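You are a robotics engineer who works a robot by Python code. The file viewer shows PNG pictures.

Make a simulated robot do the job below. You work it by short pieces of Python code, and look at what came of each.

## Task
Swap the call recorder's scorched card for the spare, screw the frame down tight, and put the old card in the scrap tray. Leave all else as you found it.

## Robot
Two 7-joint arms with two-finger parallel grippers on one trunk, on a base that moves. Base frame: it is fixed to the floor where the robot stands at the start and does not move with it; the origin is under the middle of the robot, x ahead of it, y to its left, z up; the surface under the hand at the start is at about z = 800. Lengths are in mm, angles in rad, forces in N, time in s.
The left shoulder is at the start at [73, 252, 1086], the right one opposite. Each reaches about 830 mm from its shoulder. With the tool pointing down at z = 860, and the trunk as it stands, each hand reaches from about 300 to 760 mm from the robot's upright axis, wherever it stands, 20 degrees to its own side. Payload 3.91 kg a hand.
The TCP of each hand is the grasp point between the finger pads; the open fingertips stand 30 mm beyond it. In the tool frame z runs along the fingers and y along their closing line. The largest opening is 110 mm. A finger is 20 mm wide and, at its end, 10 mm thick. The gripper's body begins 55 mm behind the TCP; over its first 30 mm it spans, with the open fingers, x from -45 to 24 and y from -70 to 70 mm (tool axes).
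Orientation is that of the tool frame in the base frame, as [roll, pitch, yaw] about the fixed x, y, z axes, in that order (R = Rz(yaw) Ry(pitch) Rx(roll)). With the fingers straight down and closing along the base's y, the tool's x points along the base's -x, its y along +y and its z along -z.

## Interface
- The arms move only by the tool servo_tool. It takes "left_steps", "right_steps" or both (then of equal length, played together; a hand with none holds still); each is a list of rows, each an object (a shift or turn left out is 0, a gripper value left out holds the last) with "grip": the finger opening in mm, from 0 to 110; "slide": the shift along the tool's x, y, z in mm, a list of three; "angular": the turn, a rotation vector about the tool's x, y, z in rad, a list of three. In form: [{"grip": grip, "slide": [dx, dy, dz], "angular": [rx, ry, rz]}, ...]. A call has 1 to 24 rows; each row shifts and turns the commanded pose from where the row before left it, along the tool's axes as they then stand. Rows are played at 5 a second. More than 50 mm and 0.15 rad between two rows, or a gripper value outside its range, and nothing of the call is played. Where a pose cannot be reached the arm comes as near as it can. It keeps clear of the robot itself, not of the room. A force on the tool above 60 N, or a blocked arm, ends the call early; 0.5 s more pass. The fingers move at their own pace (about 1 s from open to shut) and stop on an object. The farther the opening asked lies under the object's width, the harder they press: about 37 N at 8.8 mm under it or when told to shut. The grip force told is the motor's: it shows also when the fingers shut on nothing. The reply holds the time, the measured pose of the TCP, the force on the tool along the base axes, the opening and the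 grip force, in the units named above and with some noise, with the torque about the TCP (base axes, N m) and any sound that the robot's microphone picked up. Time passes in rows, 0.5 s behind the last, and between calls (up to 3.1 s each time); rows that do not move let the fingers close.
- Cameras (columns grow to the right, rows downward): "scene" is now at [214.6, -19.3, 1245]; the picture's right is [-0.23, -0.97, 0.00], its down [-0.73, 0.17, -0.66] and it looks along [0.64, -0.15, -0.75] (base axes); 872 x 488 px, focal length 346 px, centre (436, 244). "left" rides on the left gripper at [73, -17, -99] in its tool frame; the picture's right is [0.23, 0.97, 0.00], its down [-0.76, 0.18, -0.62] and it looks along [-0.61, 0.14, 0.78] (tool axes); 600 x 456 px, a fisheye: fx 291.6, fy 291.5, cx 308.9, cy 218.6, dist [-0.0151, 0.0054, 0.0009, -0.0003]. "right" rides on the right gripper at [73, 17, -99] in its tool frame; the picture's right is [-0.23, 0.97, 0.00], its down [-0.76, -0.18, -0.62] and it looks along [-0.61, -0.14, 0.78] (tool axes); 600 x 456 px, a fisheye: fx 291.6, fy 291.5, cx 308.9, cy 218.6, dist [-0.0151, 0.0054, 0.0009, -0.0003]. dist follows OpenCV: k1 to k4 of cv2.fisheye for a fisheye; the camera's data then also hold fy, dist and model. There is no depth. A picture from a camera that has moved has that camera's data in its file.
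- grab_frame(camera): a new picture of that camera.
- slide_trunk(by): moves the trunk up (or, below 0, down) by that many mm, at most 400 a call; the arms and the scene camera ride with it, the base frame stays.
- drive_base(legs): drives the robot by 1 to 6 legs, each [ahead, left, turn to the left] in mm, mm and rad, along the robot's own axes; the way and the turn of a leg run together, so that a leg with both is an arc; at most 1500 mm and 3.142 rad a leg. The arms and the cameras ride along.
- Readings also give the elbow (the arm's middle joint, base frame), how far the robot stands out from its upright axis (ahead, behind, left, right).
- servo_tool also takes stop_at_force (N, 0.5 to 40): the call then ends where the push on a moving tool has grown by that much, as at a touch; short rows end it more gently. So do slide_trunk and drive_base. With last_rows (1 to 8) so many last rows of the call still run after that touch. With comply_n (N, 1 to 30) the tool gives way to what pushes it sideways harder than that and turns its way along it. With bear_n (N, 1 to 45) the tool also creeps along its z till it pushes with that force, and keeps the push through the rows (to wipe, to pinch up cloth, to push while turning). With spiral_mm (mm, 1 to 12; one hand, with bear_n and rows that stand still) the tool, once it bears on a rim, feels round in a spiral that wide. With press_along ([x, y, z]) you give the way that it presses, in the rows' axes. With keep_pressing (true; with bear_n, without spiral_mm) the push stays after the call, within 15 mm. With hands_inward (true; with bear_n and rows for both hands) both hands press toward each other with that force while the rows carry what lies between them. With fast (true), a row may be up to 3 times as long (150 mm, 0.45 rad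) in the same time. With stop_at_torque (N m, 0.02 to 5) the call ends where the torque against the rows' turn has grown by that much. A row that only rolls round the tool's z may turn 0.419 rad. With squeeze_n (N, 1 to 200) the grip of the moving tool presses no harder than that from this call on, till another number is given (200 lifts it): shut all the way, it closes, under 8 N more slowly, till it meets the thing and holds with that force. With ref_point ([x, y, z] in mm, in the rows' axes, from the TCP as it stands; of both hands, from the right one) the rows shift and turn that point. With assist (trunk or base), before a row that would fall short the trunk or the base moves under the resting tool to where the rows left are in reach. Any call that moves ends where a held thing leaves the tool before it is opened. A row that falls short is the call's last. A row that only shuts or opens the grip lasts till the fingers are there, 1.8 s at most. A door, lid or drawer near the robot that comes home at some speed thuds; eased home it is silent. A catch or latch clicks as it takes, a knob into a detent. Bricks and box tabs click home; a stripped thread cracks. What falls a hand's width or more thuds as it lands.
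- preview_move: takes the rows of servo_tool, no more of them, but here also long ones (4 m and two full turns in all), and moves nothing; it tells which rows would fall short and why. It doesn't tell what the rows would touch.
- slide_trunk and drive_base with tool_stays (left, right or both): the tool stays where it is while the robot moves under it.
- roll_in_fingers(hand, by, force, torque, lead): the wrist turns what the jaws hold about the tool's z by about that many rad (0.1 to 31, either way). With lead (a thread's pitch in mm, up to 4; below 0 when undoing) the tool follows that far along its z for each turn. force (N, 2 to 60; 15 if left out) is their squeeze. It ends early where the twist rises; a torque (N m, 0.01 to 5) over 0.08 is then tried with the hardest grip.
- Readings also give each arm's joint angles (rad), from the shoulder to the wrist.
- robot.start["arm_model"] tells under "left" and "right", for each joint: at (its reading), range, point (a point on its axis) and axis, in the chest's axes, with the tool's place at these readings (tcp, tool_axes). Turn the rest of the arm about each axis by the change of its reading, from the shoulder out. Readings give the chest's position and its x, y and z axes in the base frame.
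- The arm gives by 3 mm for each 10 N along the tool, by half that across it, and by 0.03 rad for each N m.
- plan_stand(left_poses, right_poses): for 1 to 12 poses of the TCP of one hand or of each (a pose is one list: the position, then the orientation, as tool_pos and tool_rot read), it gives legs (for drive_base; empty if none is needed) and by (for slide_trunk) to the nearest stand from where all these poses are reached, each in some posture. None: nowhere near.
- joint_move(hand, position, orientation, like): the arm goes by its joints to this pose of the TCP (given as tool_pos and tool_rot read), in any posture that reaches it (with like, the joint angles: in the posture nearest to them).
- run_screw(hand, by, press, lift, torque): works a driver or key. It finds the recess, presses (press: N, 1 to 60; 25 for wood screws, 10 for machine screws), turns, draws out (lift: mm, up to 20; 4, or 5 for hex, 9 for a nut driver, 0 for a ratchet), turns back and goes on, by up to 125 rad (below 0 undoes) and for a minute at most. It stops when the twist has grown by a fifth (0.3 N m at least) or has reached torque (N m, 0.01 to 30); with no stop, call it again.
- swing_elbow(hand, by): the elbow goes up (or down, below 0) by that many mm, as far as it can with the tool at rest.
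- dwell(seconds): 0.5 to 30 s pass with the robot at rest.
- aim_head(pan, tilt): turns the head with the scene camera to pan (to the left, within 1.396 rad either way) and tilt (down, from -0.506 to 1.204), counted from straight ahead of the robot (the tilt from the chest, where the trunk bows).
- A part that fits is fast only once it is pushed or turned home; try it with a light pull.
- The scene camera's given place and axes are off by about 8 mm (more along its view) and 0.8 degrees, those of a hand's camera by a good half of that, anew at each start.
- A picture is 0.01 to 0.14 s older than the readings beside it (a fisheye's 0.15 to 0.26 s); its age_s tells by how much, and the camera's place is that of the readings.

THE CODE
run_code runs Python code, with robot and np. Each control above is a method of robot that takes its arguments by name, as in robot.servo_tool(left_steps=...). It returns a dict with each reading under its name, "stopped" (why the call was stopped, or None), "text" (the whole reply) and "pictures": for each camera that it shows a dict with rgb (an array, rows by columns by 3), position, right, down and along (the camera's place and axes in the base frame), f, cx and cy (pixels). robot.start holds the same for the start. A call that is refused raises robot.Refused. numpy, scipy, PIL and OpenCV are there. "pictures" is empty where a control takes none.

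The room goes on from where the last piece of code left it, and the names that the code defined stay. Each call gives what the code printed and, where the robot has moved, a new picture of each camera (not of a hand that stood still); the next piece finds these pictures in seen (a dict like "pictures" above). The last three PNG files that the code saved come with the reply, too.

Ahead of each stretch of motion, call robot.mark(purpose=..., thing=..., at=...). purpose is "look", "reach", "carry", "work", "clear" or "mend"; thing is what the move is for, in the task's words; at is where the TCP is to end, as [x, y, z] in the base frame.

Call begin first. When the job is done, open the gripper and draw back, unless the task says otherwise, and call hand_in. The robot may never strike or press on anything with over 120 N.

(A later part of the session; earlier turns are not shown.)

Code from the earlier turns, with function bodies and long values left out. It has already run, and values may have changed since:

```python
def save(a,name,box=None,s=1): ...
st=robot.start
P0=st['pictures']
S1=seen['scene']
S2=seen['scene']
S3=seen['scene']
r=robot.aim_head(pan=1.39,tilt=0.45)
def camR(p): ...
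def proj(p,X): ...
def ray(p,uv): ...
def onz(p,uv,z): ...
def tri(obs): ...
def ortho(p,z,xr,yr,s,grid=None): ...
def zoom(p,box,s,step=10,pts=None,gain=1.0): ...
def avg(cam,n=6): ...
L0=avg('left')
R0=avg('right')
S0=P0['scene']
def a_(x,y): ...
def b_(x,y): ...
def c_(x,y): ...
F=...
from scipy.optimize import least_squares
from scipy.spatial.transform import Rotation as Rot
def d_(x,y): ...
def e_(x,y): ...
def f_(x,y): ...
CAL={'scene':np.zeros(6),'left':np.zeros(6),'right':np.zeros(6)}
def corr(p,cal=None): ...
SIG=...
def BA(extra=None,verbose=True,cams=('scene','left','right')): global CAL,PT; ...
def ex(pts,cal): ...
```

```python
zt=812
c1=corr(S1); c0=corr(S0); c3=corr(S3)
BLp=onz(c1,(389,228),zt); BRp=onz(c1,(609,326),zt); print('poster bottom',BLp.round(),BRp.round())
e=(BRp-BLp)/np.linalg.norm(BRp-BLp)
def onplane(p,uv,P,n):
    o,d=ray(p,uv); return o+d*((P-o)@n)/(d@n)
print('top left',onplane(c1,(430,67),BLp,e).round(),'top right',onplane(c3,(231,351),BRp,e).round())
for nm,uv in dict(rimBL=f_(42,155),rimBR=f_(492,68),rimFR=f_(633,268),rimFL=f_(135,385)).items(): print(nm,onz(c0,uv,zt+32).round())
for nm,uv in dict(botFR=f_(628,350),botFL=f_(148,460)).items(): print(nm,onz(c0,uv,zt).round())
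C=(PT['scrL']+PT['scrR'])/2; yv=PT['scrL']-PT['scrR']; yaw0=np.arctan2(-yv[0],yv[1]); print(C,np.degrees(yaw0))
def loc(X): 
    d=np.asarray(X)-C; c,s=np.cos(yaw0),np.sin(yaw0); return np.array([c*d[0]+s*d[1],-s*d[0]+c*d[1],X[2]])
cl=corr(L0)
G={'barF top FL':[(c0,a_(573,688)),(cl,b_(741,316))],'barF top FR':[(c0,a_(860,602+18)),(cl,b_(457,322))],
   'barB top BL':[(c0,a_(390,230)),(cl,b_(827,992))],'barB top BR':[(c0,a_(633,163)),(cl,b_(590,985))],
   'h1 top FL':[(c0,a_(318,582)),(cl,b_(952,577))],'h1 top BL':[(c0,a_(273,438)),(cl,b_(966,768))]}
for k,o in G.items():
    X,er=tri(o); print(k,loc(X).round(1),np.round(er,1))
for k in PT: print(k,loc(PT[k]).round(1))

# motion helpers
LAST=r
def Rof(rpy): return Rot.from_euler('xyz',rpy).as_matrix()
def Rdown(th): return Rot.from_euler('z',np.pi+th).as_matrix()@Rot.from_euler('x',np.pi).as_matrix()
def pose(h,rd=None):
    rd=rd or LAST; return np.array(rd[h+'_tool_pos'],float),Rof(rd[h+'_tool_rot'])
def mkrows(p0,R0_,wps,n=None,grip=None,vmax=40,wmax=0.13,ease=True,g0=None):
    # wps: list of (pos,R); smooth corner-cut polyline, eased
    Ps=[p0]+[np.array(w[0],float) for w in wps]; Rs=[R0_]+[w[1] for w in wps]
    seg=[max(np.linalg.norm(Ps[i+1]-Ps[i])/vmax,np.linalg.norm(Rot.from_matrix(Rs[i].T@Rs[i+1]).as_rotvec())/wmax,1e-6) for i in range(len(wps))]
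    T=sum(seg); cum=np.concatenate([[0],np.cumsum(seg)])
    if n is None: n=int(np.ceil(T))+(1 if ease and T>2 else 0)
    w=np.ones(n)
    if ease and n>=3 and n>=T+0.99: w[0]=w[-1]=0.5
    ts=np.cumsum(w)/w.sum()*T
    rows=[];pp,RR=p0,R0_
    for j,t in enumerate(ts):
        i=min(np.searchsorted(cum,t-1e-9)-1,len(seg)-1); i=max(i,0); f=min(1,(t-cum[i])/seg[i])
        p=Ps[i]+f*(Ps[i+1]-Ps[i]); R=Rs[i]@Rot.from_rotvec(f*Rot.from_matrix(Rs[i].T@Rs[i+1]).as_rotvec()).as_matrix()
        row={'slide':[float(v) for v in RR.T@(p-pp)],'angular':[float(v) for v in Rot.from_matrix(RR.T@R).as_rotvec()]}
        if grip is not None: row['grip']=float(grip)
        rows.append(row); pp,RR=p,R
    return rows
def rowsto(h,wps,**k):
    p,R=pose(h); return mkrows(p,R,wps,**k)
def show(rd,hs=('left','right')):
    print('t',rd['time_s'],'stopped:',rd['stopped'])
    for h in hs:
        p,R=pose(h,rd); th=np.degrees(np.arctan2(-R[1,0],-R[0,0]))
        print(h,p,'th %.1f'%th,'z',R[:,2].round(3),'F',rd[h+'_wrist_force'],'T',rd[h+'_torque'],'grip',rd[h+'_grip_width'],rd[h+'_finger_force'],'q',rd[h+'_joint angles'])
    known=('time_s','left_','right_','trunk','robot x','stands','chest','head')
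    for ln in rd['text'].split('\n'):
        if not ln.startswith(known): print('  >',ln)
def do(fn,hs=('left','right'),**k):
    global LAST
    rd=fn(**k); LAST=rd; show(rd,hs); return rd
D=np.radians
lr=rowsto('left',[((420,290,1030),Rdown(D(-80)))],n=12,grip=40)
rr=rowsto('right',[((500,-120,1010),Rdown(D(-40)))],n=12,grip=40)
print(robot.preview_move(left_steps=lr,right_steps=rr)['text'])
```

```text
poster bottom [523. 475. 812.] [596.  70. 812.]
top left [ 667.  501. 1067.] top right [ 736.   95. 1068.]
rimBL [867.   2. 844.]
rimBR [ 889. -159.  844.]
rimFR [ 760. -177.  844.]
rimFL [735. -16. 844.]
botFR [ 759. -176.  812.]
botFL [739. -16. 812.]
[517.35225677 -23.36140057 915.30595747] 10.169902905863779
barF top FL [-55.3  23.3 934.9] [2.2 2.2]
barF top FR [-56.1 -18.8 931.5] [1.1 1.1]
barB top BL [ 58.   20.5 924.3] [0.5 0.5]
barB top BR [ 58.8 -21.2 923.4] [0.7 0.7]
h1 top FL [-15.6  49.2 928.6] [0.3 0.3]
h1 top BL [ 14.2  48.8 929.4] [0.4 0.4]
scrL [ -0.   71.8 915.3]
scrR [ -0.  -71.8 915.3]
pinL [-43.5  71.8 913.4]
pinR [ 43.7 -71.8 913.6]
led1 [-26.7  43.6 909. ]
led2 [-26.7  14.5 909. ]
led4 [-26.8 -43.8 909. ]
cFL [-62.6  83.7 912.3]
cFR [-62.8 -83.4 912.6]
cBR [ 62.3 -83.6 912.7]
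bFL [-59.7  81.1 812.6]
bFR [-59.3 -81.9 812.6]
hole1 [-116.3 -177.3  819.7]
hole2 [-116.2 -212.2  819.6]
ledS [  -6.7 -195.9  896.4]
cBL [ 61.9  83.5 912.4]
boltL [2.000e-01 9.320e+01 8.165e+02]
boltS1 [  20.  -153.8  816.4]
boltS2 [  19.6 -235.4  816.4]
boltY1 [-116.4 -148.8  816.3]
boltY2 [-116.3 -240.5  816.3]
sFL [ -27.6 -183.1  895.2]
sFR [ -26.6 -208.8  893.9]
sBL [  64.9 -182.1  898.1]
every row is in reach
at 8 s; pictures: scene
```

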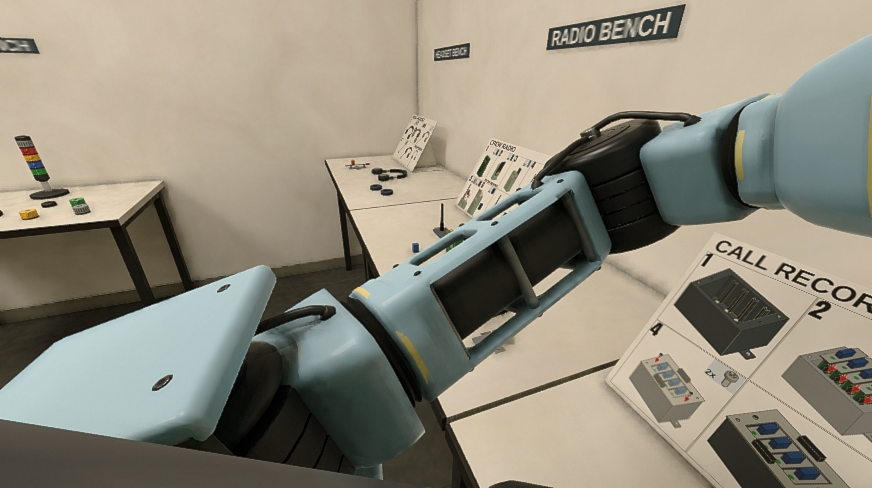

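```python
robot.mark(purpose="reach",thing="right screw of the frame",at=[500,-120,1010])
r=do(robot.servo_tool,left_steps=lr,right_steps=rr)
R1=avg('right'); R1['cam']='right'; L1=avg('left'); L1['cam']='left'; rd1=r
```

```text
t 10.6 stopped: None
left [ 420.4  291.7 1030.1] th -80.2 z [-0.001 -0.002 -1.   ] F [0.3, -0.6, -0.2] T [0.02, -0.02, 0.0] grip 40.2 0.2 q [2.328, 1.084, -1.395, 2.089, 1.854, -1.834, -0.347]
right [ 500.2 -120.1 1009.9] th -39.9 z [ 0.001 -0.003 -1.   ] F [0.1, -0.5, -0.4] T [-0.02, 0.0, -0.03] grip 40.3 0.0 q [2.335, 0.529, -1.525, 1.724, -1.353, 1.7, -1.23]
  > left joints allow a turn about the tool's z of: [2.618, -3.316]
  > right joints allow a turn about the tool's z of: [4.538, -1.745]
at 11 s; pictures: scene, right, left
```

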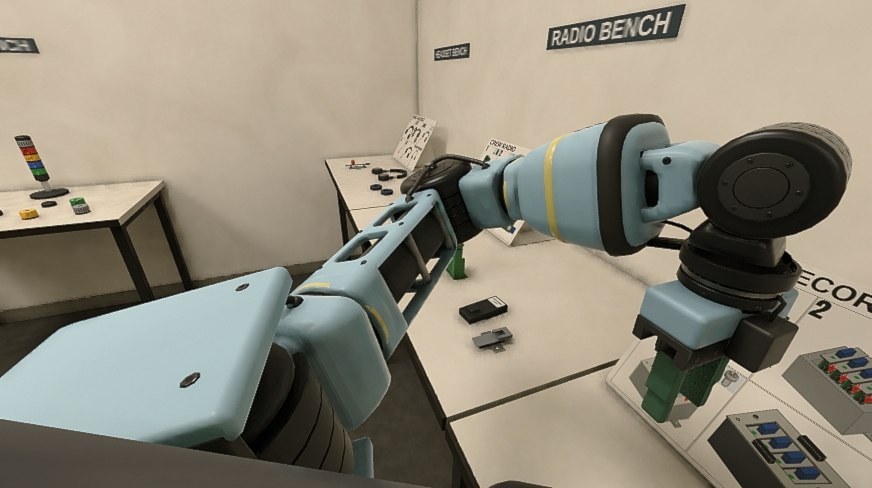

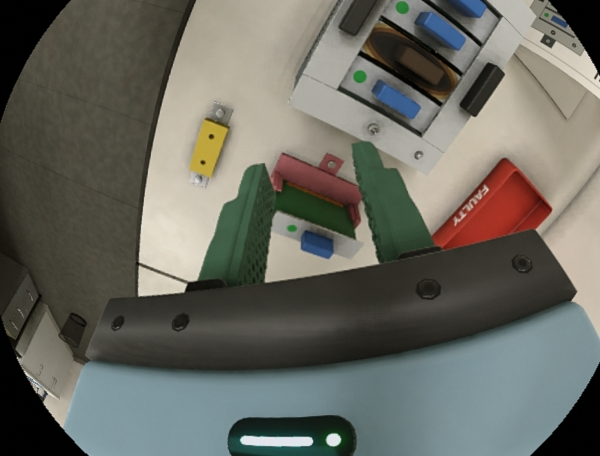

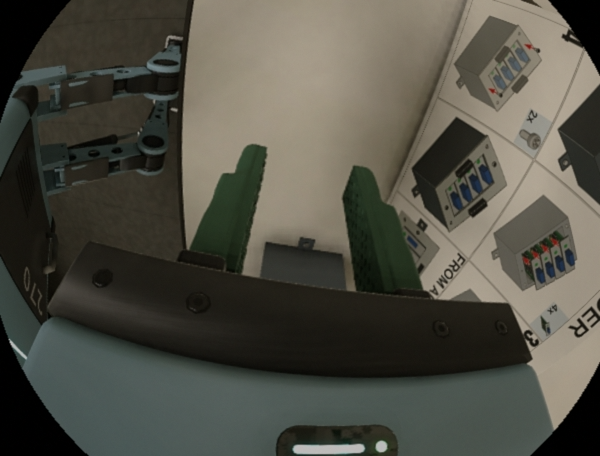

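```python
robot.mark(purpose="look",thing="call recorder",at=[500,-120,1010])
r=robot.aim_head(pan=-0.15,tilt=0.85); LAST=r
S5=avg('scene'); S5['cam']='scene'
cr=corr(R1)
save(zoom(R1,(280,0,520,190),6,pts=[proj(cr,PT[k]) for k in PT]),'a.png')
save(zoom(R1,(180,90,380,270),7,pts=[proj(cr,PT[k]) for k in PT]),'b.png')
```

```text
at 13 s; pictures: scene, a.png, b.png
```

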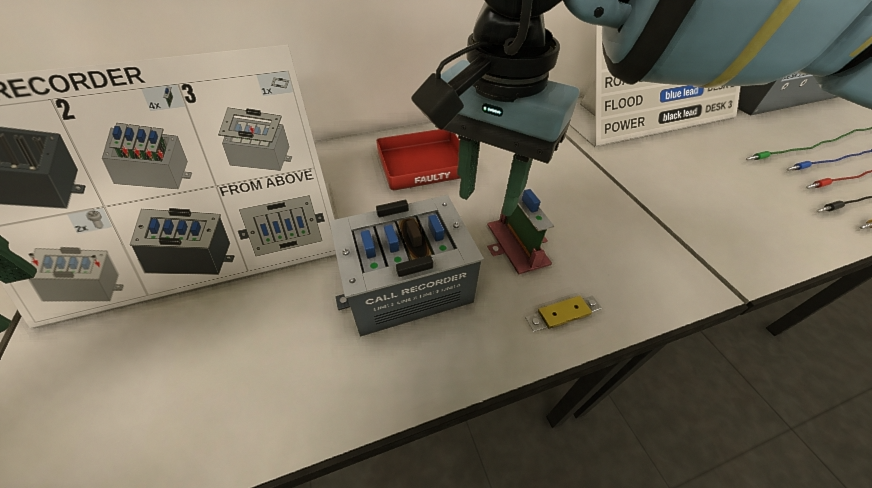

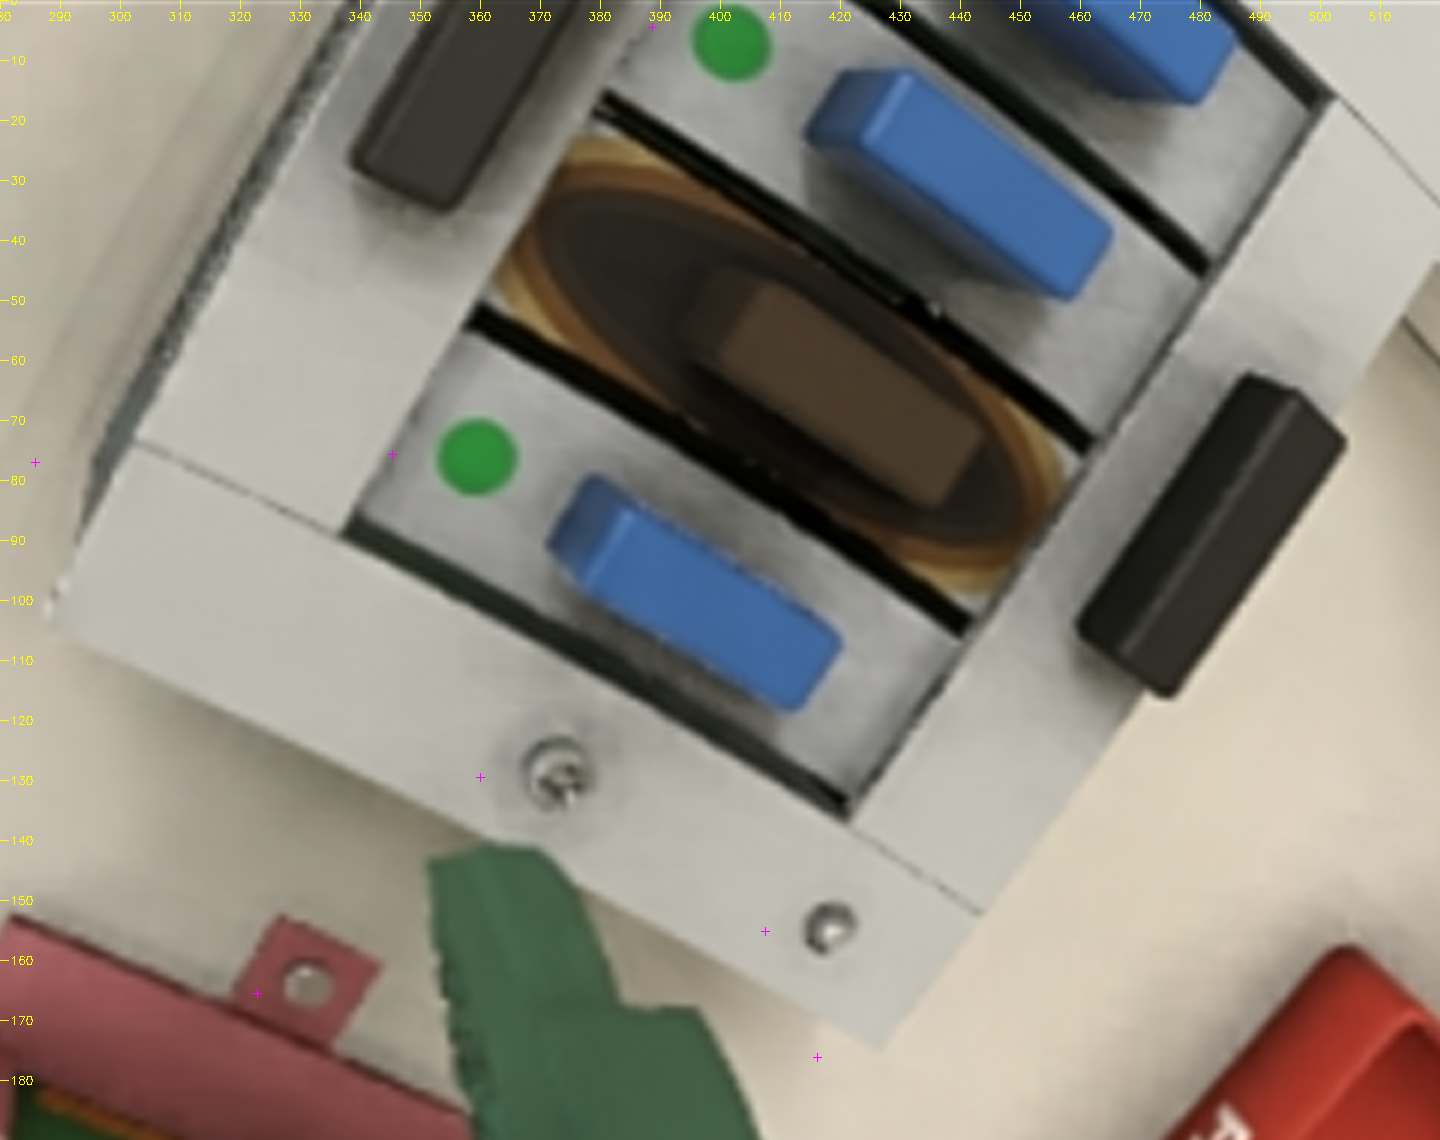

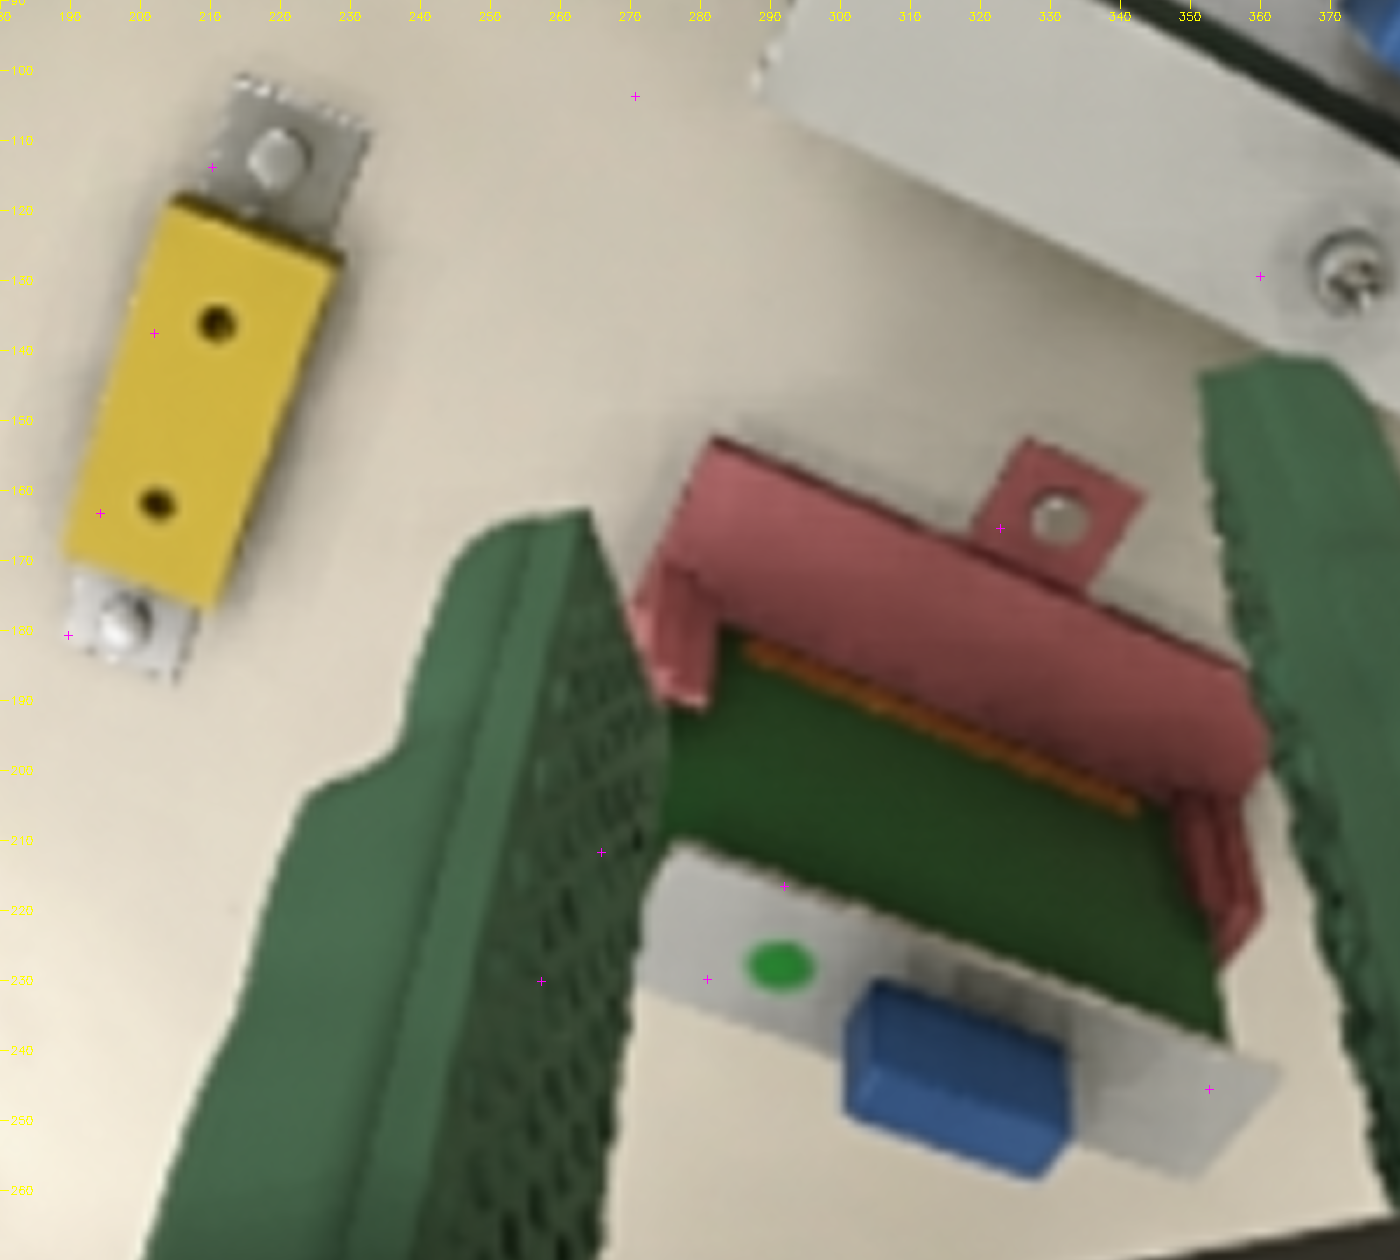

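```python
def Z(box,s): return lambda x,y:(box[0]+x/s,box[1]+y/s)
g=Z((280,0),6); h_=Z((180,90),7)
def add(p,d):
    for k,uv in d.items(): F.setdefault(k,[]).append((p,np.array(uv,float)))
add(R1,dict(scrR=g(560,777),pinR=g(830,929),led4=g(477,457),led2=g(732,42),cFR=g(45,628),cBR=g(880,1050),
  hole1=h_(216,324),hole2=h_(157,504),boltY1=h_(279,160),boltY2=h_(127,620),boltS1=h_(1060,520),ledS=h_(781,966),sFL=h_(677,840),sBL=h_(1281,1071)))
BA(ex)
c5=corr(S5)
save(zoom(S5,(325,170,610,345),5,pts=[proj(c5,PT[k]) for k in PT],gain=1.2),'a.png')
```

```text
scene [ 1.6  0.5 11.8] [ 0.13  0.7  -0.18]
left [2.9 2.  8.3] [-0.32  0.34 -0.13]
right [-1.4  0.4  7.8] [-0.    0.44  0.32]
scrL [515.6  49.9 903.7] sd [0.9 0.6 1.9] [0.2, 0.3, 0.4, 0.3]
scrR [542.2 -95.7 903.7] sd [0.8 0.6 1.9] [0.1, 0.4, 0.2, 0.3, 0.1, 0.2]
pinL [471.4  41.8 902. ] sd [0.9 0.5 2. ] [0.2, 0.1, 0.1, 0.1]
pinR [586.4 -87.6 901.9] sd [1.  0.6 2. ] [0.0, 0.3, 0.2, 0.1, 0.2]
led1 [493.6  16.3 897.4] sd [0.8 0.6 1.9] [0.0, 0.1, 0.2, 0.1]
led2 [498.9 -13.2 897.3] sd [0.8 0.5 1.9] [0.1, 0.1, 0.2, 0.2]
led4 [509.7 -72.2 897.3] sd [0.8 0.6 1.9] [0.2, 0.2, 0.2, 0.0]
cFL [450.1  50.4 900.3] sd [0.8 0.5 1.9] [1.0, 0.4, 0.5, 0.4]
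cFR [ 481.7 -119.4  900.1] sd [0.7 0.6 1.9] [0.2, 0.4, 1.5, 0.6, 1.5, 1.0]
cBR [607.6 -95.9 900.6] sd [1.  0.7 1.9] [0.4, 0.4, 0.6, 0.3]
bFL [453.4  48.3 798. ] sd [0.9 0.6 2.2] [0.2, 0.1, 0.1, 0.2]
bFR [ 483.7 -116.8  798.1] sd [0.9 0.7 2.2] [0.0, 0.3, 0.3]
hole1 [ 443.4 -223.7  805.7] sd [0.6 0.6 1.8] [0.2, 0.1, 0.3, 0.1, 0.1]
hole2 [ 449.8 -259.1  805.7] sd [0.6 0.7 1.8] [0.2, 0.3, 0.3, 0.1, 0.2]
ledS [ 557.8 -222.6  884.4] sd [0.8 0.7 1.9] [0.1, 0.2, 0.1, 0.3]
cBL [576.6  73.1 900.2] sd [1.2 0.7 2. ] [0.4, 0.4]
boltL [511.9  71.5 801.8] sd [1.  0.7 1.9] [0.4, 0.5]
boltS1 [ 577.1 -174.9  801.8] sd [0.8 0.7 1.9] [0.1, 0.3, 0.4, 0.3]
boltS2 [ 592.2 -257.8  801.7] sd [1.3 0.8 1.9] [0.1, 0.1]
boltY1 [ 438.3 -195.2  801.7] sd [0.6 0.6 1.8] [0.3, 0.1, 0.3, 0.2]
boltY2 [ 455.2 -287.7  801.5] sd [0.6 0.8 1.9] [0.2, 0.1, 0.7, 0.7]
sFL [ 534.2 -213.4  883.3] sd [0.8 0.7 1.9] [0.0, 0.2, 0.2]
sFR [ 540.9 -239.6  881. ] sd [3.9 1.5 4.6] [0.2, 0.2]
sBL [ 629.5 -195.6  884.4] sd [1.3 0.8 2. ] [0.5, 0.2, 0.1, 0.5]
at 13 s; pictures: a.png
```

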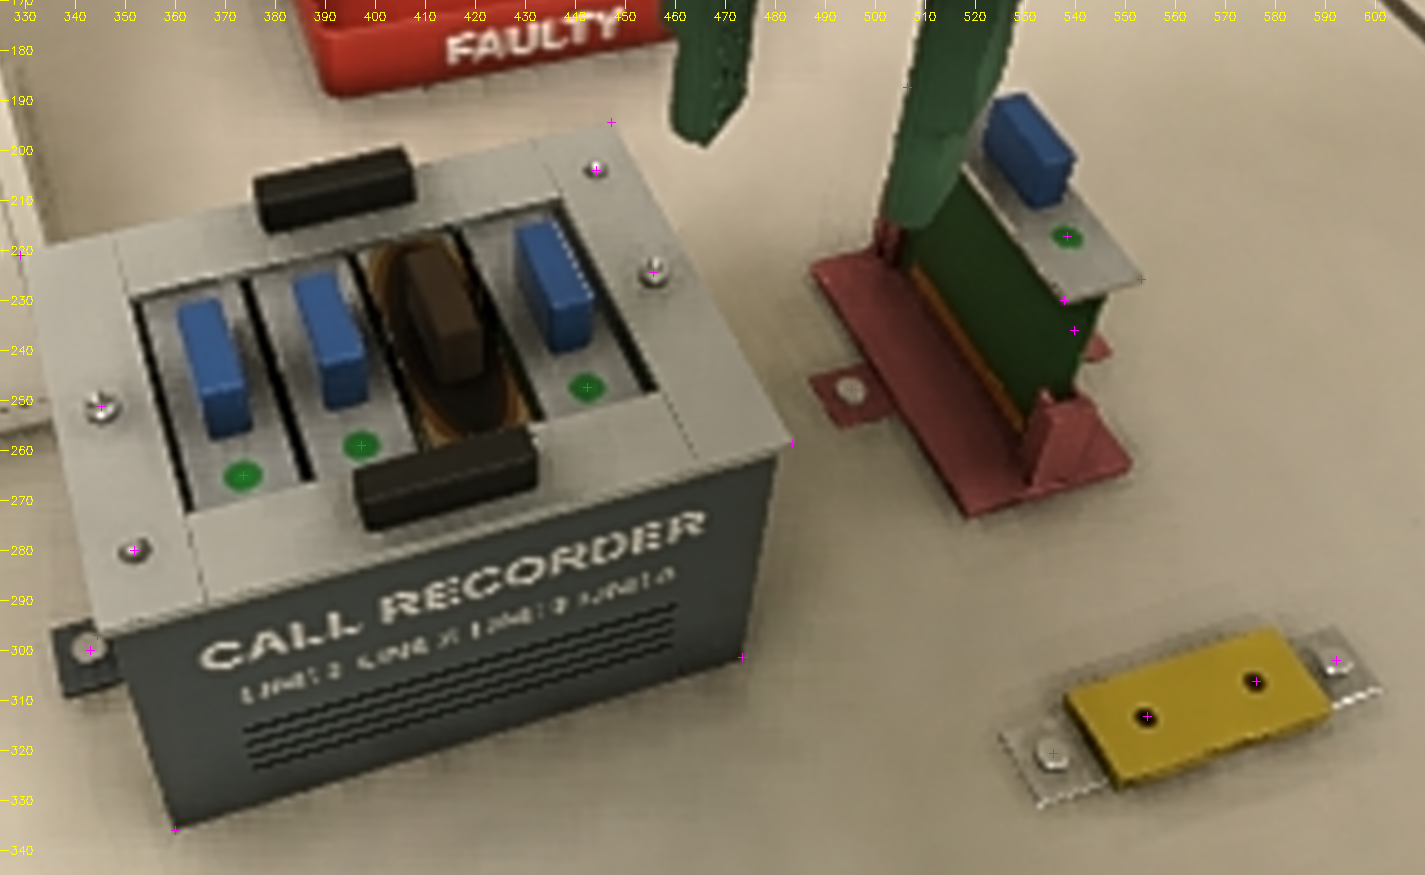

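```python
robot.mark(purpose="reach",thing="right screw of the frame",at=[542,-96,955])
rr=rowsto('right',[((542.2,-95.7,955),Rdown(D(-79.7)))],grip=18)
r=do(robot.servo_tool,right_steps=rr)
R2=avg('right'); R2['cam']='right'; rd2=r
cr=corr(R2)
save(zoom(R2,(220,20,440,220),6,pts=[proj(cr,PT[k]) for k in PT]),'a.png')
```

```text
t 14.4 stopped: None
left [ 420.4  291.5 1029.8] th -80.2 z [ 0.001 -0.002 -1.   ] F [0.2, -0.2, 0.3] T [-0.02, -0.02, 0.02] grip 40.2 0.1 q [2.321, 1.086, -1.4, 2.093, 1.847, -1.829, -0.347]
right [544.1 -95.5 954.8] th -79.9 z [-0.003  0.004 -1.   ] F [0.4, 0.1, 0.0] T [-0.02, -0.04, -0.03] grip 18.5 0.0 q [2.255, 0.421, -1.613, 1.55, -1.429, 1.592, -0.62]
  > right joints allow a turn about the tool's z of: [3.665, -2.269]
at 14 s; pictures: scene, right, a.png
```

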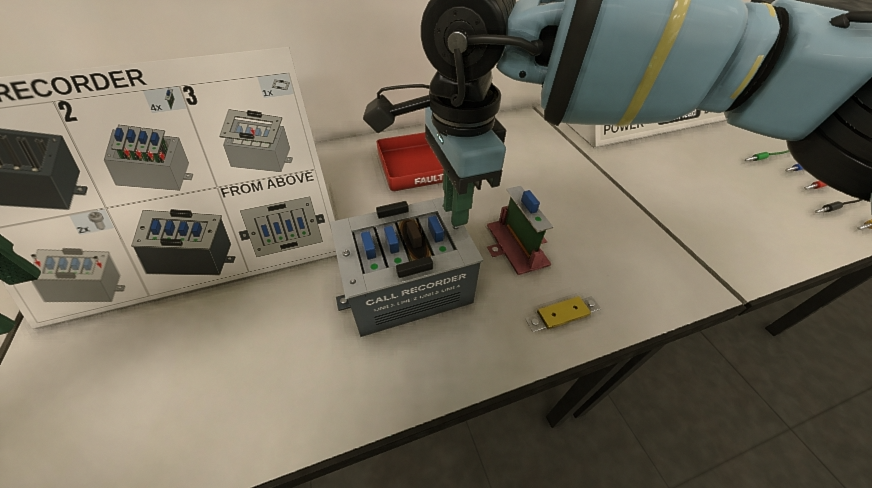

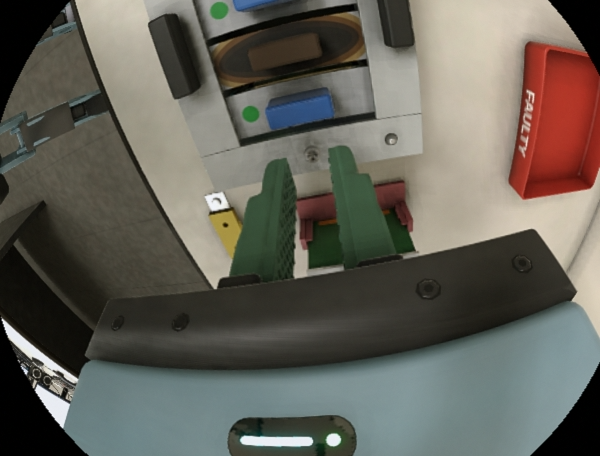

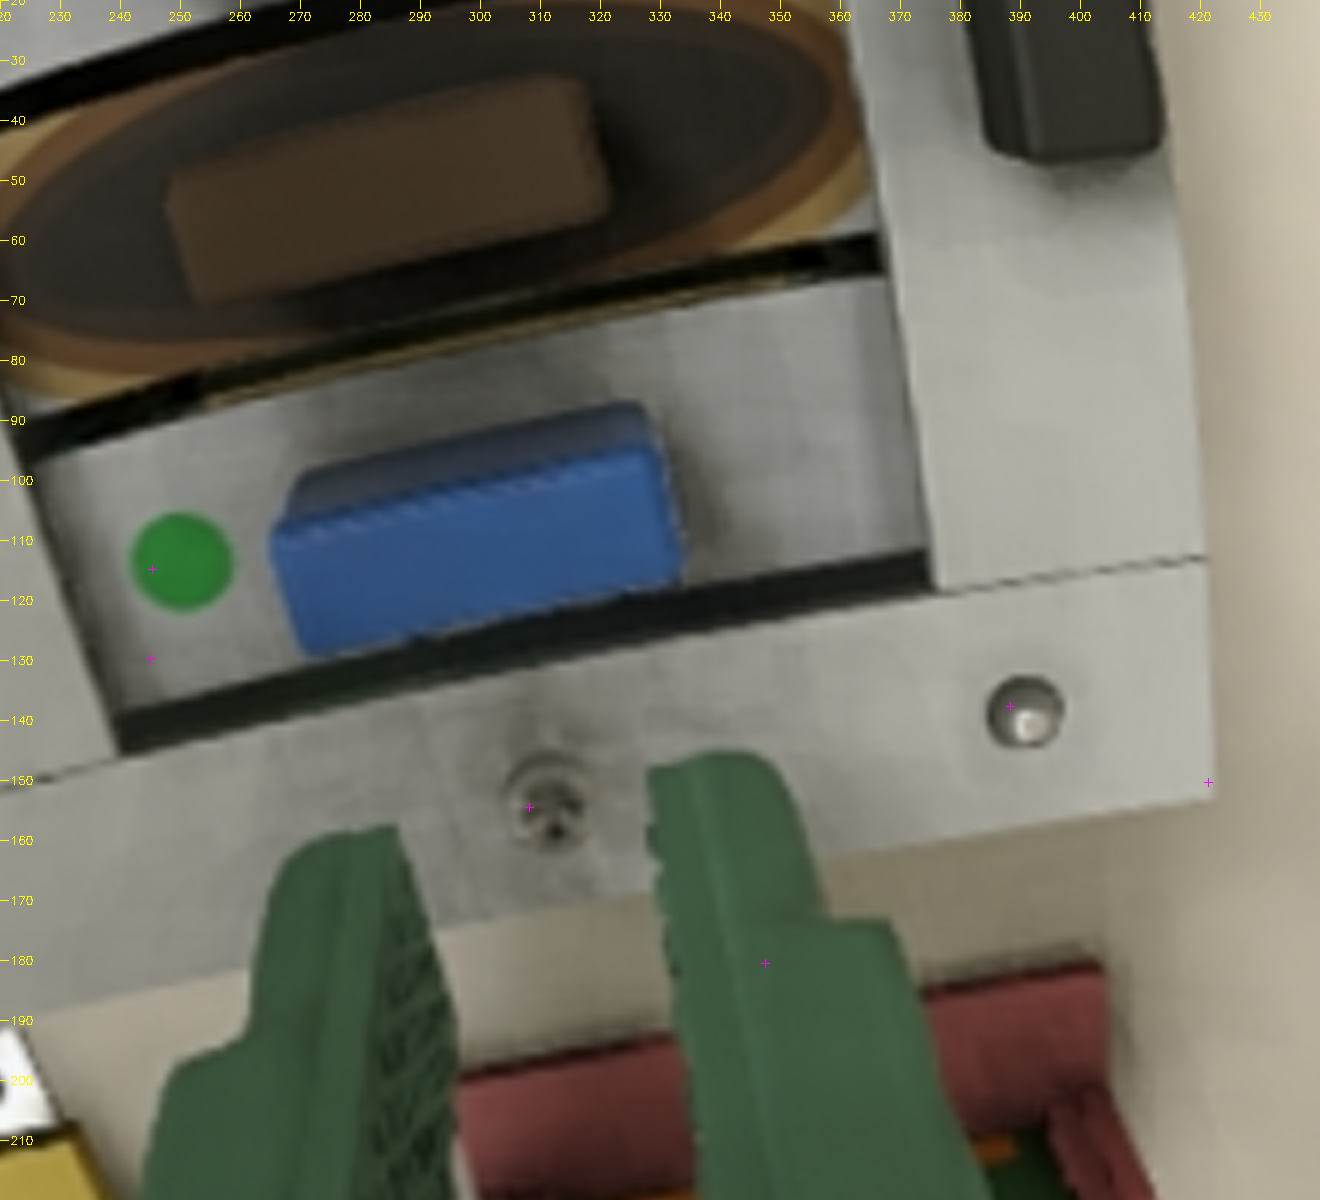

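```python
cr=corr(R2)
a=np.hstack([zoom(R0,(180,165,230,225),10,gain=1.3),zoom(R0,(405,115,455,175),10,gain=1.3)])
b=np.hstack([zoom(R1,(240,150,290,210),10,gain=1.3),zoom(R1,(335,130,385,190),10,gain=1.3)])
save(np.vstack([a,b]),'a.png')
save(zoom(R2,(255,130,365,210),12,gain=1.4),'b.png')
save(np.hstack([zoom(R2,(140,0,280,260),5,pts=[proj(cr,PT[k]) for k in PT]),zoom(R2,(290,0,430,260),5,pts=[proj(cr,PT[k]) for k in PT])]),'c.png')
rd=robot.grab_frame(camera='right'); print(rd['text']); print({k:v for k,v in R2.items() if k!='rgb'})
```

```text
taken
{'position': array([ 546.9,  -21.6, 1053.2]), 'right': array([ 0.9986, -0.0521, -0.0029]), 'down': array([-0.0391, -0.7837,  0.6199]), 'along': array([-0.0345, -0.6189, -0.7846]), 'f': 291.6, 'cx': 308.9, 'cy': 218.6, 'fy': 291.5, 'dist': array([-0.0151,  0.0054,  0.0009, -0.0003]), 'model': 'fisheye', 'age_s': 0.189, 'cam': 'right'}
at 14 s; pictures: a.png, b.png, c.png
```

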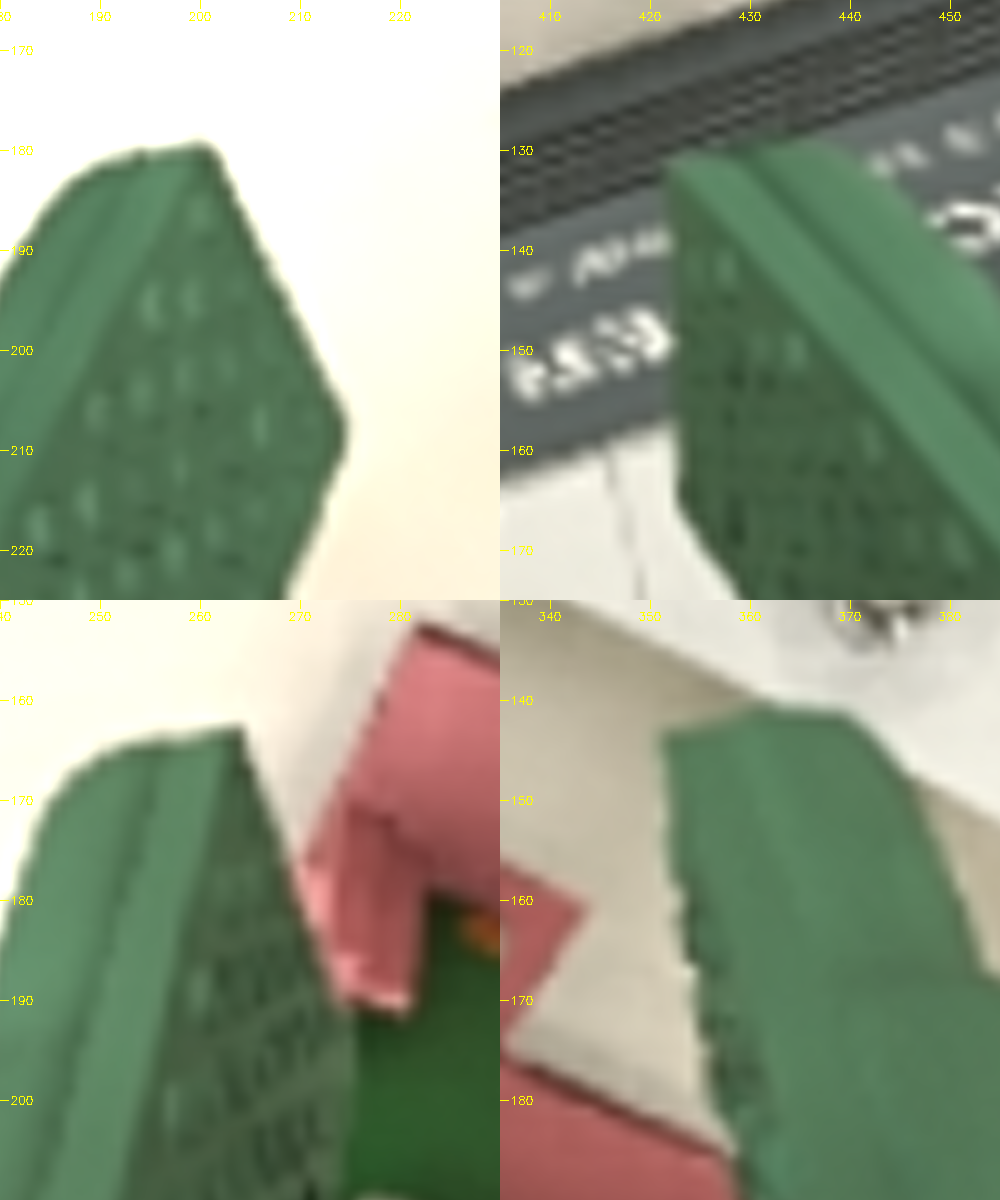

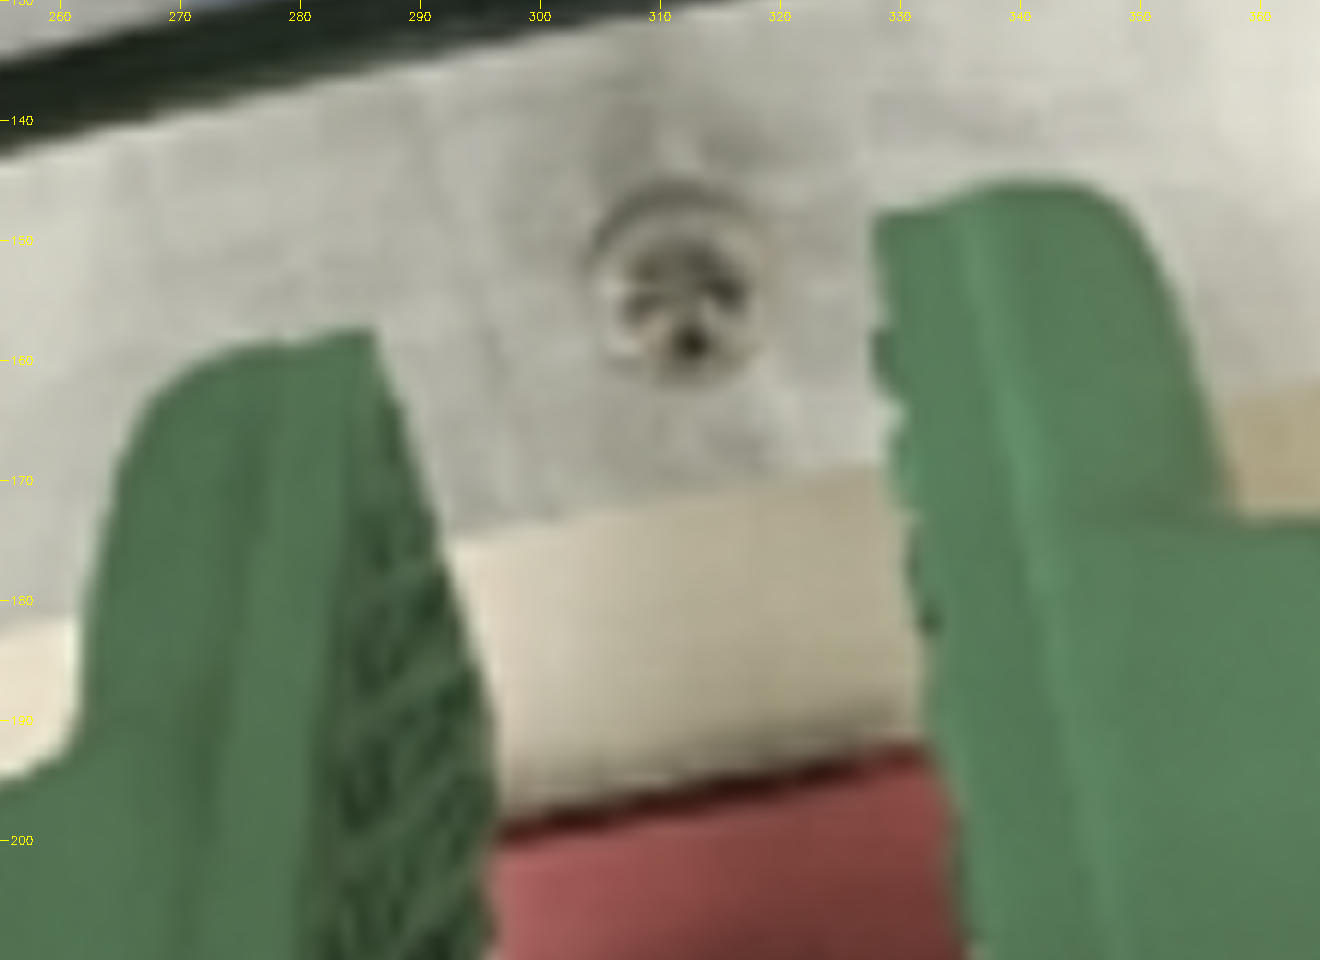

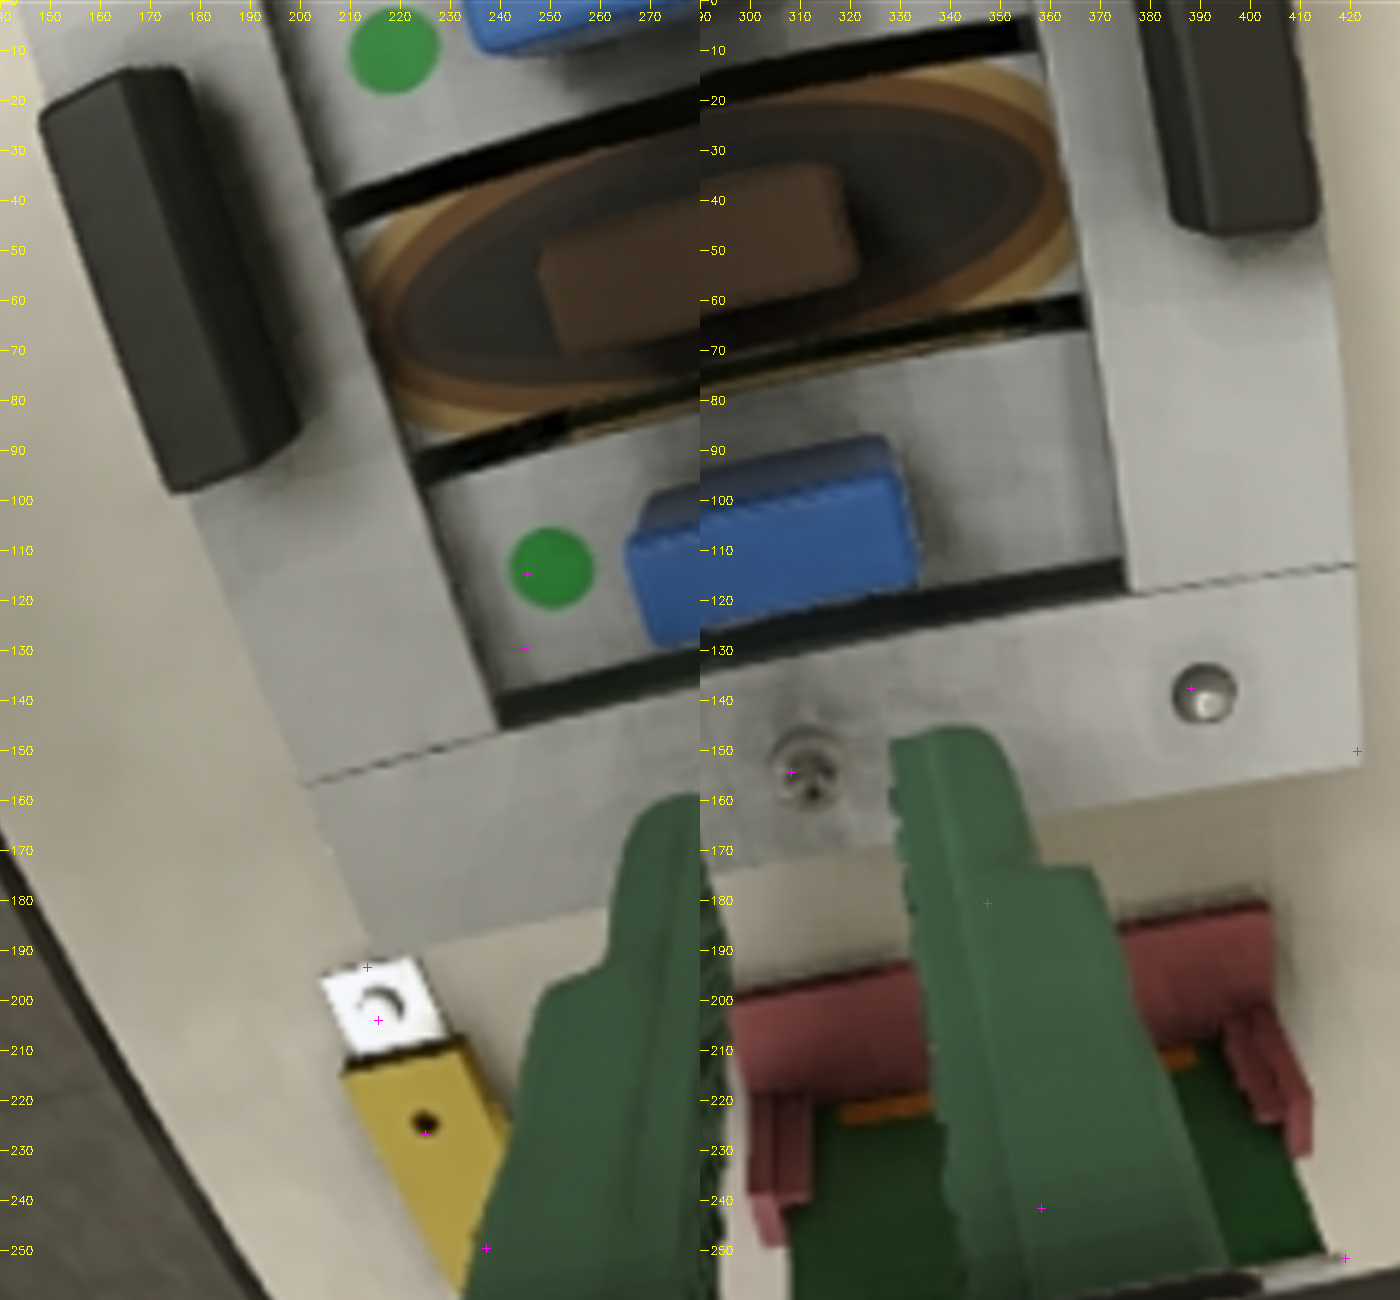

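```python
def camtool(p,rd,h):
    t,R=pose(h,rd); return R.T@(np.asarray(p['position'])-t), camR(p)@R
cts=[camtool(R0,st,'right'),camtool(R1,rd1,'right'),camtool(R2,rd2,'right')]
for c in cts: print(c[0].round(2),c[1].round(4).ravel())
def toolcam(cts,base):
    q={k:v for k,v in base.items() if k!='rgb'}; q['position']=np.mean([c[0] for c in cts],0)
    q['right'],q['down'],q['along']=np.mean([c[1] for c in cts],0); return q
TR=toolcam(cts,R0)
ctl=[camtool(L0,st,'left'),camtool(L1,rd1,'left')]
TL=toolcam(ctl,L0); print(TL['position'])
add(R2,dict(scrR=(312.2,155.2),pinR=(390.9,138.5),led4=(250.4,113.6),led2=(218.7,9.7),cBR=(422.3,152.9),hole1=(225.1,224.6),boltY1=(215.9,201.5)))
FING=[(110,-1,+1,(200.9,178.7)),(110,-1,-1,(215.3,208.0)),(110,1,1,(421.9,130.6)),(110,1,-1,(423.0,165.8)),
      (40.3,-1,1,(264.2,162.2)),(40.3,1,1,(351.2,143.3)),(18.5,-1,1,(286.1,157.2)),(18.5,1,1,(327.7,147.8)),(18.5,-1,-1,(296.3,190.0))]
def BA2(verbose=True,extra=None):
    global CAL,PT,FP,VD
    cams=('scene','left','right'); keys=list(F)
    views=list({id(p):p for k in keys for p,_ in F[k]}.values()); vi={id(p):i for i,p in enumerate(views)}
    nv=len(views); SV=np.array([.25,.25,.25,.0012,.0012,.0012])
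    x0=np.concatenate([CAL[c]/SIG[c] for c in cams]+[[10,30,0]]+[np.zeros(6*nv)]+[PT[k] if k in PT else tri([(corr(p),uv) for p,uv in F[k]])[0] for k in keys])
    o=21+6*nv
    def unpack(x):
        return ({c:x[6*i:6*i+6]*SIG[c] for i,c in enumerate(cams)},x[18:21],x[21:o].reshape(nv,6)*SV,dict(zip(keys,x[o:].reshape(-1,3))))
    byv=[[(k,uv) for k in keys for p,uv in F[k] if p is v] for v in views]
    def res(x):
        cal,fp,vd,pts=unpack(x)
        out=[x[:18],x[21:o],[(fp[0]-10)/0.7,(fp[1]-30)/0.5,fp[2]/0.5]]
        for v,d,ob in zip(views,vd,byv):
            cv=corr(v,{v['cam']:cal[v['cam']]+d})
            out.append(((proj(cv,np.array([pts[k] for k,_ in ob]))-np.array([uv for _,uv in ob]))/v.get('sig',0.4)).ravel())
        for T,FG in ((TR,FING),(TL,FINGL)):
            if FG:
                ct=corr(T,cal)
                out.append(((proj(ct,np.array([[sx*fp[0],sy*(g/2+fp[2]),fp[1]] for g,sy,sx,_ in FG]))-np.array([f[3] for f in FG]))/0.5).ravel())
        out.append(ex(pts,cal))
        if extra: out.append(np.atleast_1d(extra(pts)))
        return np.concatenate(out)
    s=least_squares(res,x0,loss='soft_l1',f_scale=2)
    CAL,FP,vd,PT=unpack(s.x); VD={id(v):d for v,d in zip(views,vd)}
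    sd=np.sqrt(np.diag(np.linalg.inv(s.jac.T@s.jac)))[o:].reshape(-1,3)
    for c in cams: print(c,CAL[c][:3].round(1),np.degrees(CAL[c][3:]).round(2))
    print('finger',FP.round(2),[ (proj(corr(TR),[sx*FP[0],sy*(g/2+FP[2]),FP[1]])-uv).round(1).tolist() for g,sy,sx,uv in FING])
    if verbose:
        for i,k in enumerate(keys):
            print(k,PT[k].round(1),'sd',sd[i].round(1),[round(float(np.linalg.norm(proj(corrv(p),PT[k])-uv)),1) for p,uv in F[k]])
    print('view dev',[np.concatenate([d[:3].round(1),(d[3:]*1000).round(1)]).tolist() for d in vd])
def corrv(p): return corr(p,{p['cam']:CAL[p['cam']]+VD.get(id(p),0)})
FINGL=[]
BA2()
```

```text
[ 71.69  17.78 -99.58] [-0.2294  0.9733 -0.0014 -0.7613 -0.1803 -0.6228 -0.6064 -0.1418  0.7824]
[ 72.48  17.9  -98.15] [-2.280e-01  9.737e-01  6.000e-04 -7.621e-01 -1.781e-01 -6.225e-01
 -6.060e-01 -1.424e-01  7.826e-01]
[ 72.76  15.46 -98.08] [-2.263e-01  9.740e-01 -8.000e-04 -7.616e-01 -1.775e-01 -6.233e-01
 -6.072e-01 -1.405e-01  7.820e-01]
[ 72.91581397 -17.58718902 -97.02568764]
scene [ 1.3 -0.1 11.1] [ 0.15  0.91 -0.04]
left [2.5 2.7 7.7] [-0.36  0.19  0.02]
right [-2.7  1.4  7.7] [-0.07  0.47  0.45]
finger [ 9.64 29.99  0.76] [[-0.1, -0.2], [-0.0, -0.2], [0.0, 0.6], [0.2, 0.1], [0.0, -0.2], [-0.3, 0.0], [0.0, -0.3], [0.2, 0.1], [0.1, 0.1]]
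scrL [516.6  48.8 903.7] sd [0.6 0.4 1. ] [0.2, 0.2, 0.4, 0.3]
scrR [542.9 -97.4 903.8] sd [0.4 0.4 0.9] [0.2, 0.5, 0.3, 0.2, 0.2, 0.1, 0.7]
pinL [472.3  41.  901.9] sd [0.7 0.4 1.1] [0.1, 0.1, 0.1, 0.0]
pinR [586.9 -89.4 902.1] sd [0.5 0.4 1. ] [0.1, 0.2, 0.2, 0.3, 0.2, 0.2]
led1 [494.9  15.2 896.8] sd [0.5 0.4 0.9] [0.1, 0.1, 0.4, 0.2]
led2 [500.3 -14.4 896.5] sd [0.4 0.4 0.9] [0.2, 0.2, 0.0, 1.0, 0.6]
led4 [510.6 -73.7 896.7] sd [0.4 0.4 0.8] [0.3, 0.4, 0.1, 0.4, 0.2]
cFL [450.8  49.6 900.7] sd [0.6 0.4 1. ] [1.0, 0.5, 0.5, 0.5]
cFR [ 481.8 -120.7  900.5] sd [0.5 0.4 1. ] [0.2, 0.5, 1.3, 0.6, 1.4, 1.0]
cBR [607.2 -97.8 901.8] sd [0.6 0.5 1. ] [0.5, 0.2, 0.4, 0.6, 0.7]
bFL [454.2  47.5 797.8] sd [0.7 0.5 1.3] [0.2, 0.1, 0.1, 0.2]
bFR [ 484.1 -118.1  797.9] sd [0.7 0.6 1.3] [0.1, 0.3, 0.3]
hole1 [ 443.1 -225.   805.7] sd [0.5 0.5 1.1] [0.1, 0.1, 0.5, 0.2, 0.3, 0.9]
hole2 [ 449.6 -260.6  805.7] sd [0.6 0.6 1.1] [0.2, 0.3, 0.3, 0.1, 0.2]
ledS [ 557.8 -224.4  884.7] sd [0.7 0.6 1.1] [0.0, 0.2, 0.0, 0.1]
cBL [577.6  71.9 900.8] sd [1.  0.6 1.1] [0.5, 0.4]
boltL [513.   70.5 801.7] sd [0.9 0.6 1.3] [0.4, 0.5]
boltS1 [ 577.5 -176.8  801.7] sd [0.8 0.6 1.2] [0.0, 0.2, 0.2, 0.1]
boltS2 [ 592.1 -259.8  801.6] sd [1.2 0.7 1.3] [0.2, 0.2]
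boltY1 [ 438.1 -196.3  801.5] sd [0.5 0.5 1.1] [0.2, 0.2, 0.3, 0.4, 1.1]
boltY2 [ 454.9 -289.5  801.3] sd [0.7 0.7 1.2] [0.1, 0.1, 0.6, 0.6]
sFL [ 534.1 -215.1  883.7] sd [0.7 0.6 1.1] [0.0, 0.1, 0.1]
sFR [ 540.5 -241.2  881.6] sd [3.1 1.2 3.7] [0.2, 0.2]
sBL [ 629.8 -197.8  884.6] sd [1.2 0.7 1.4] [0.4, 0.1, 0.1, 0.2]
view dev [[-0.0, 0.1, -0.1, -0.2, -0.1, 0.1], [0.0, 0.0, 0.0, -0.3, 0.2, 0.0], [-0.1, -0.2, 0.1, 2.4, -1.1, 0.4], [0.0, -0.0, 0.1, 0.5, -0.2, 0.1], [-0.0, -0.0, 0.0, -0.2, 0.5, -0.2], [0.1, 0.1, 0.0, -0.4, -0.2, 2.0], [-0.1, 0.1, -0.2, -1.8, 1.8, -8.4]]
at 14 s; pictures: none, as the robot has not moved
```

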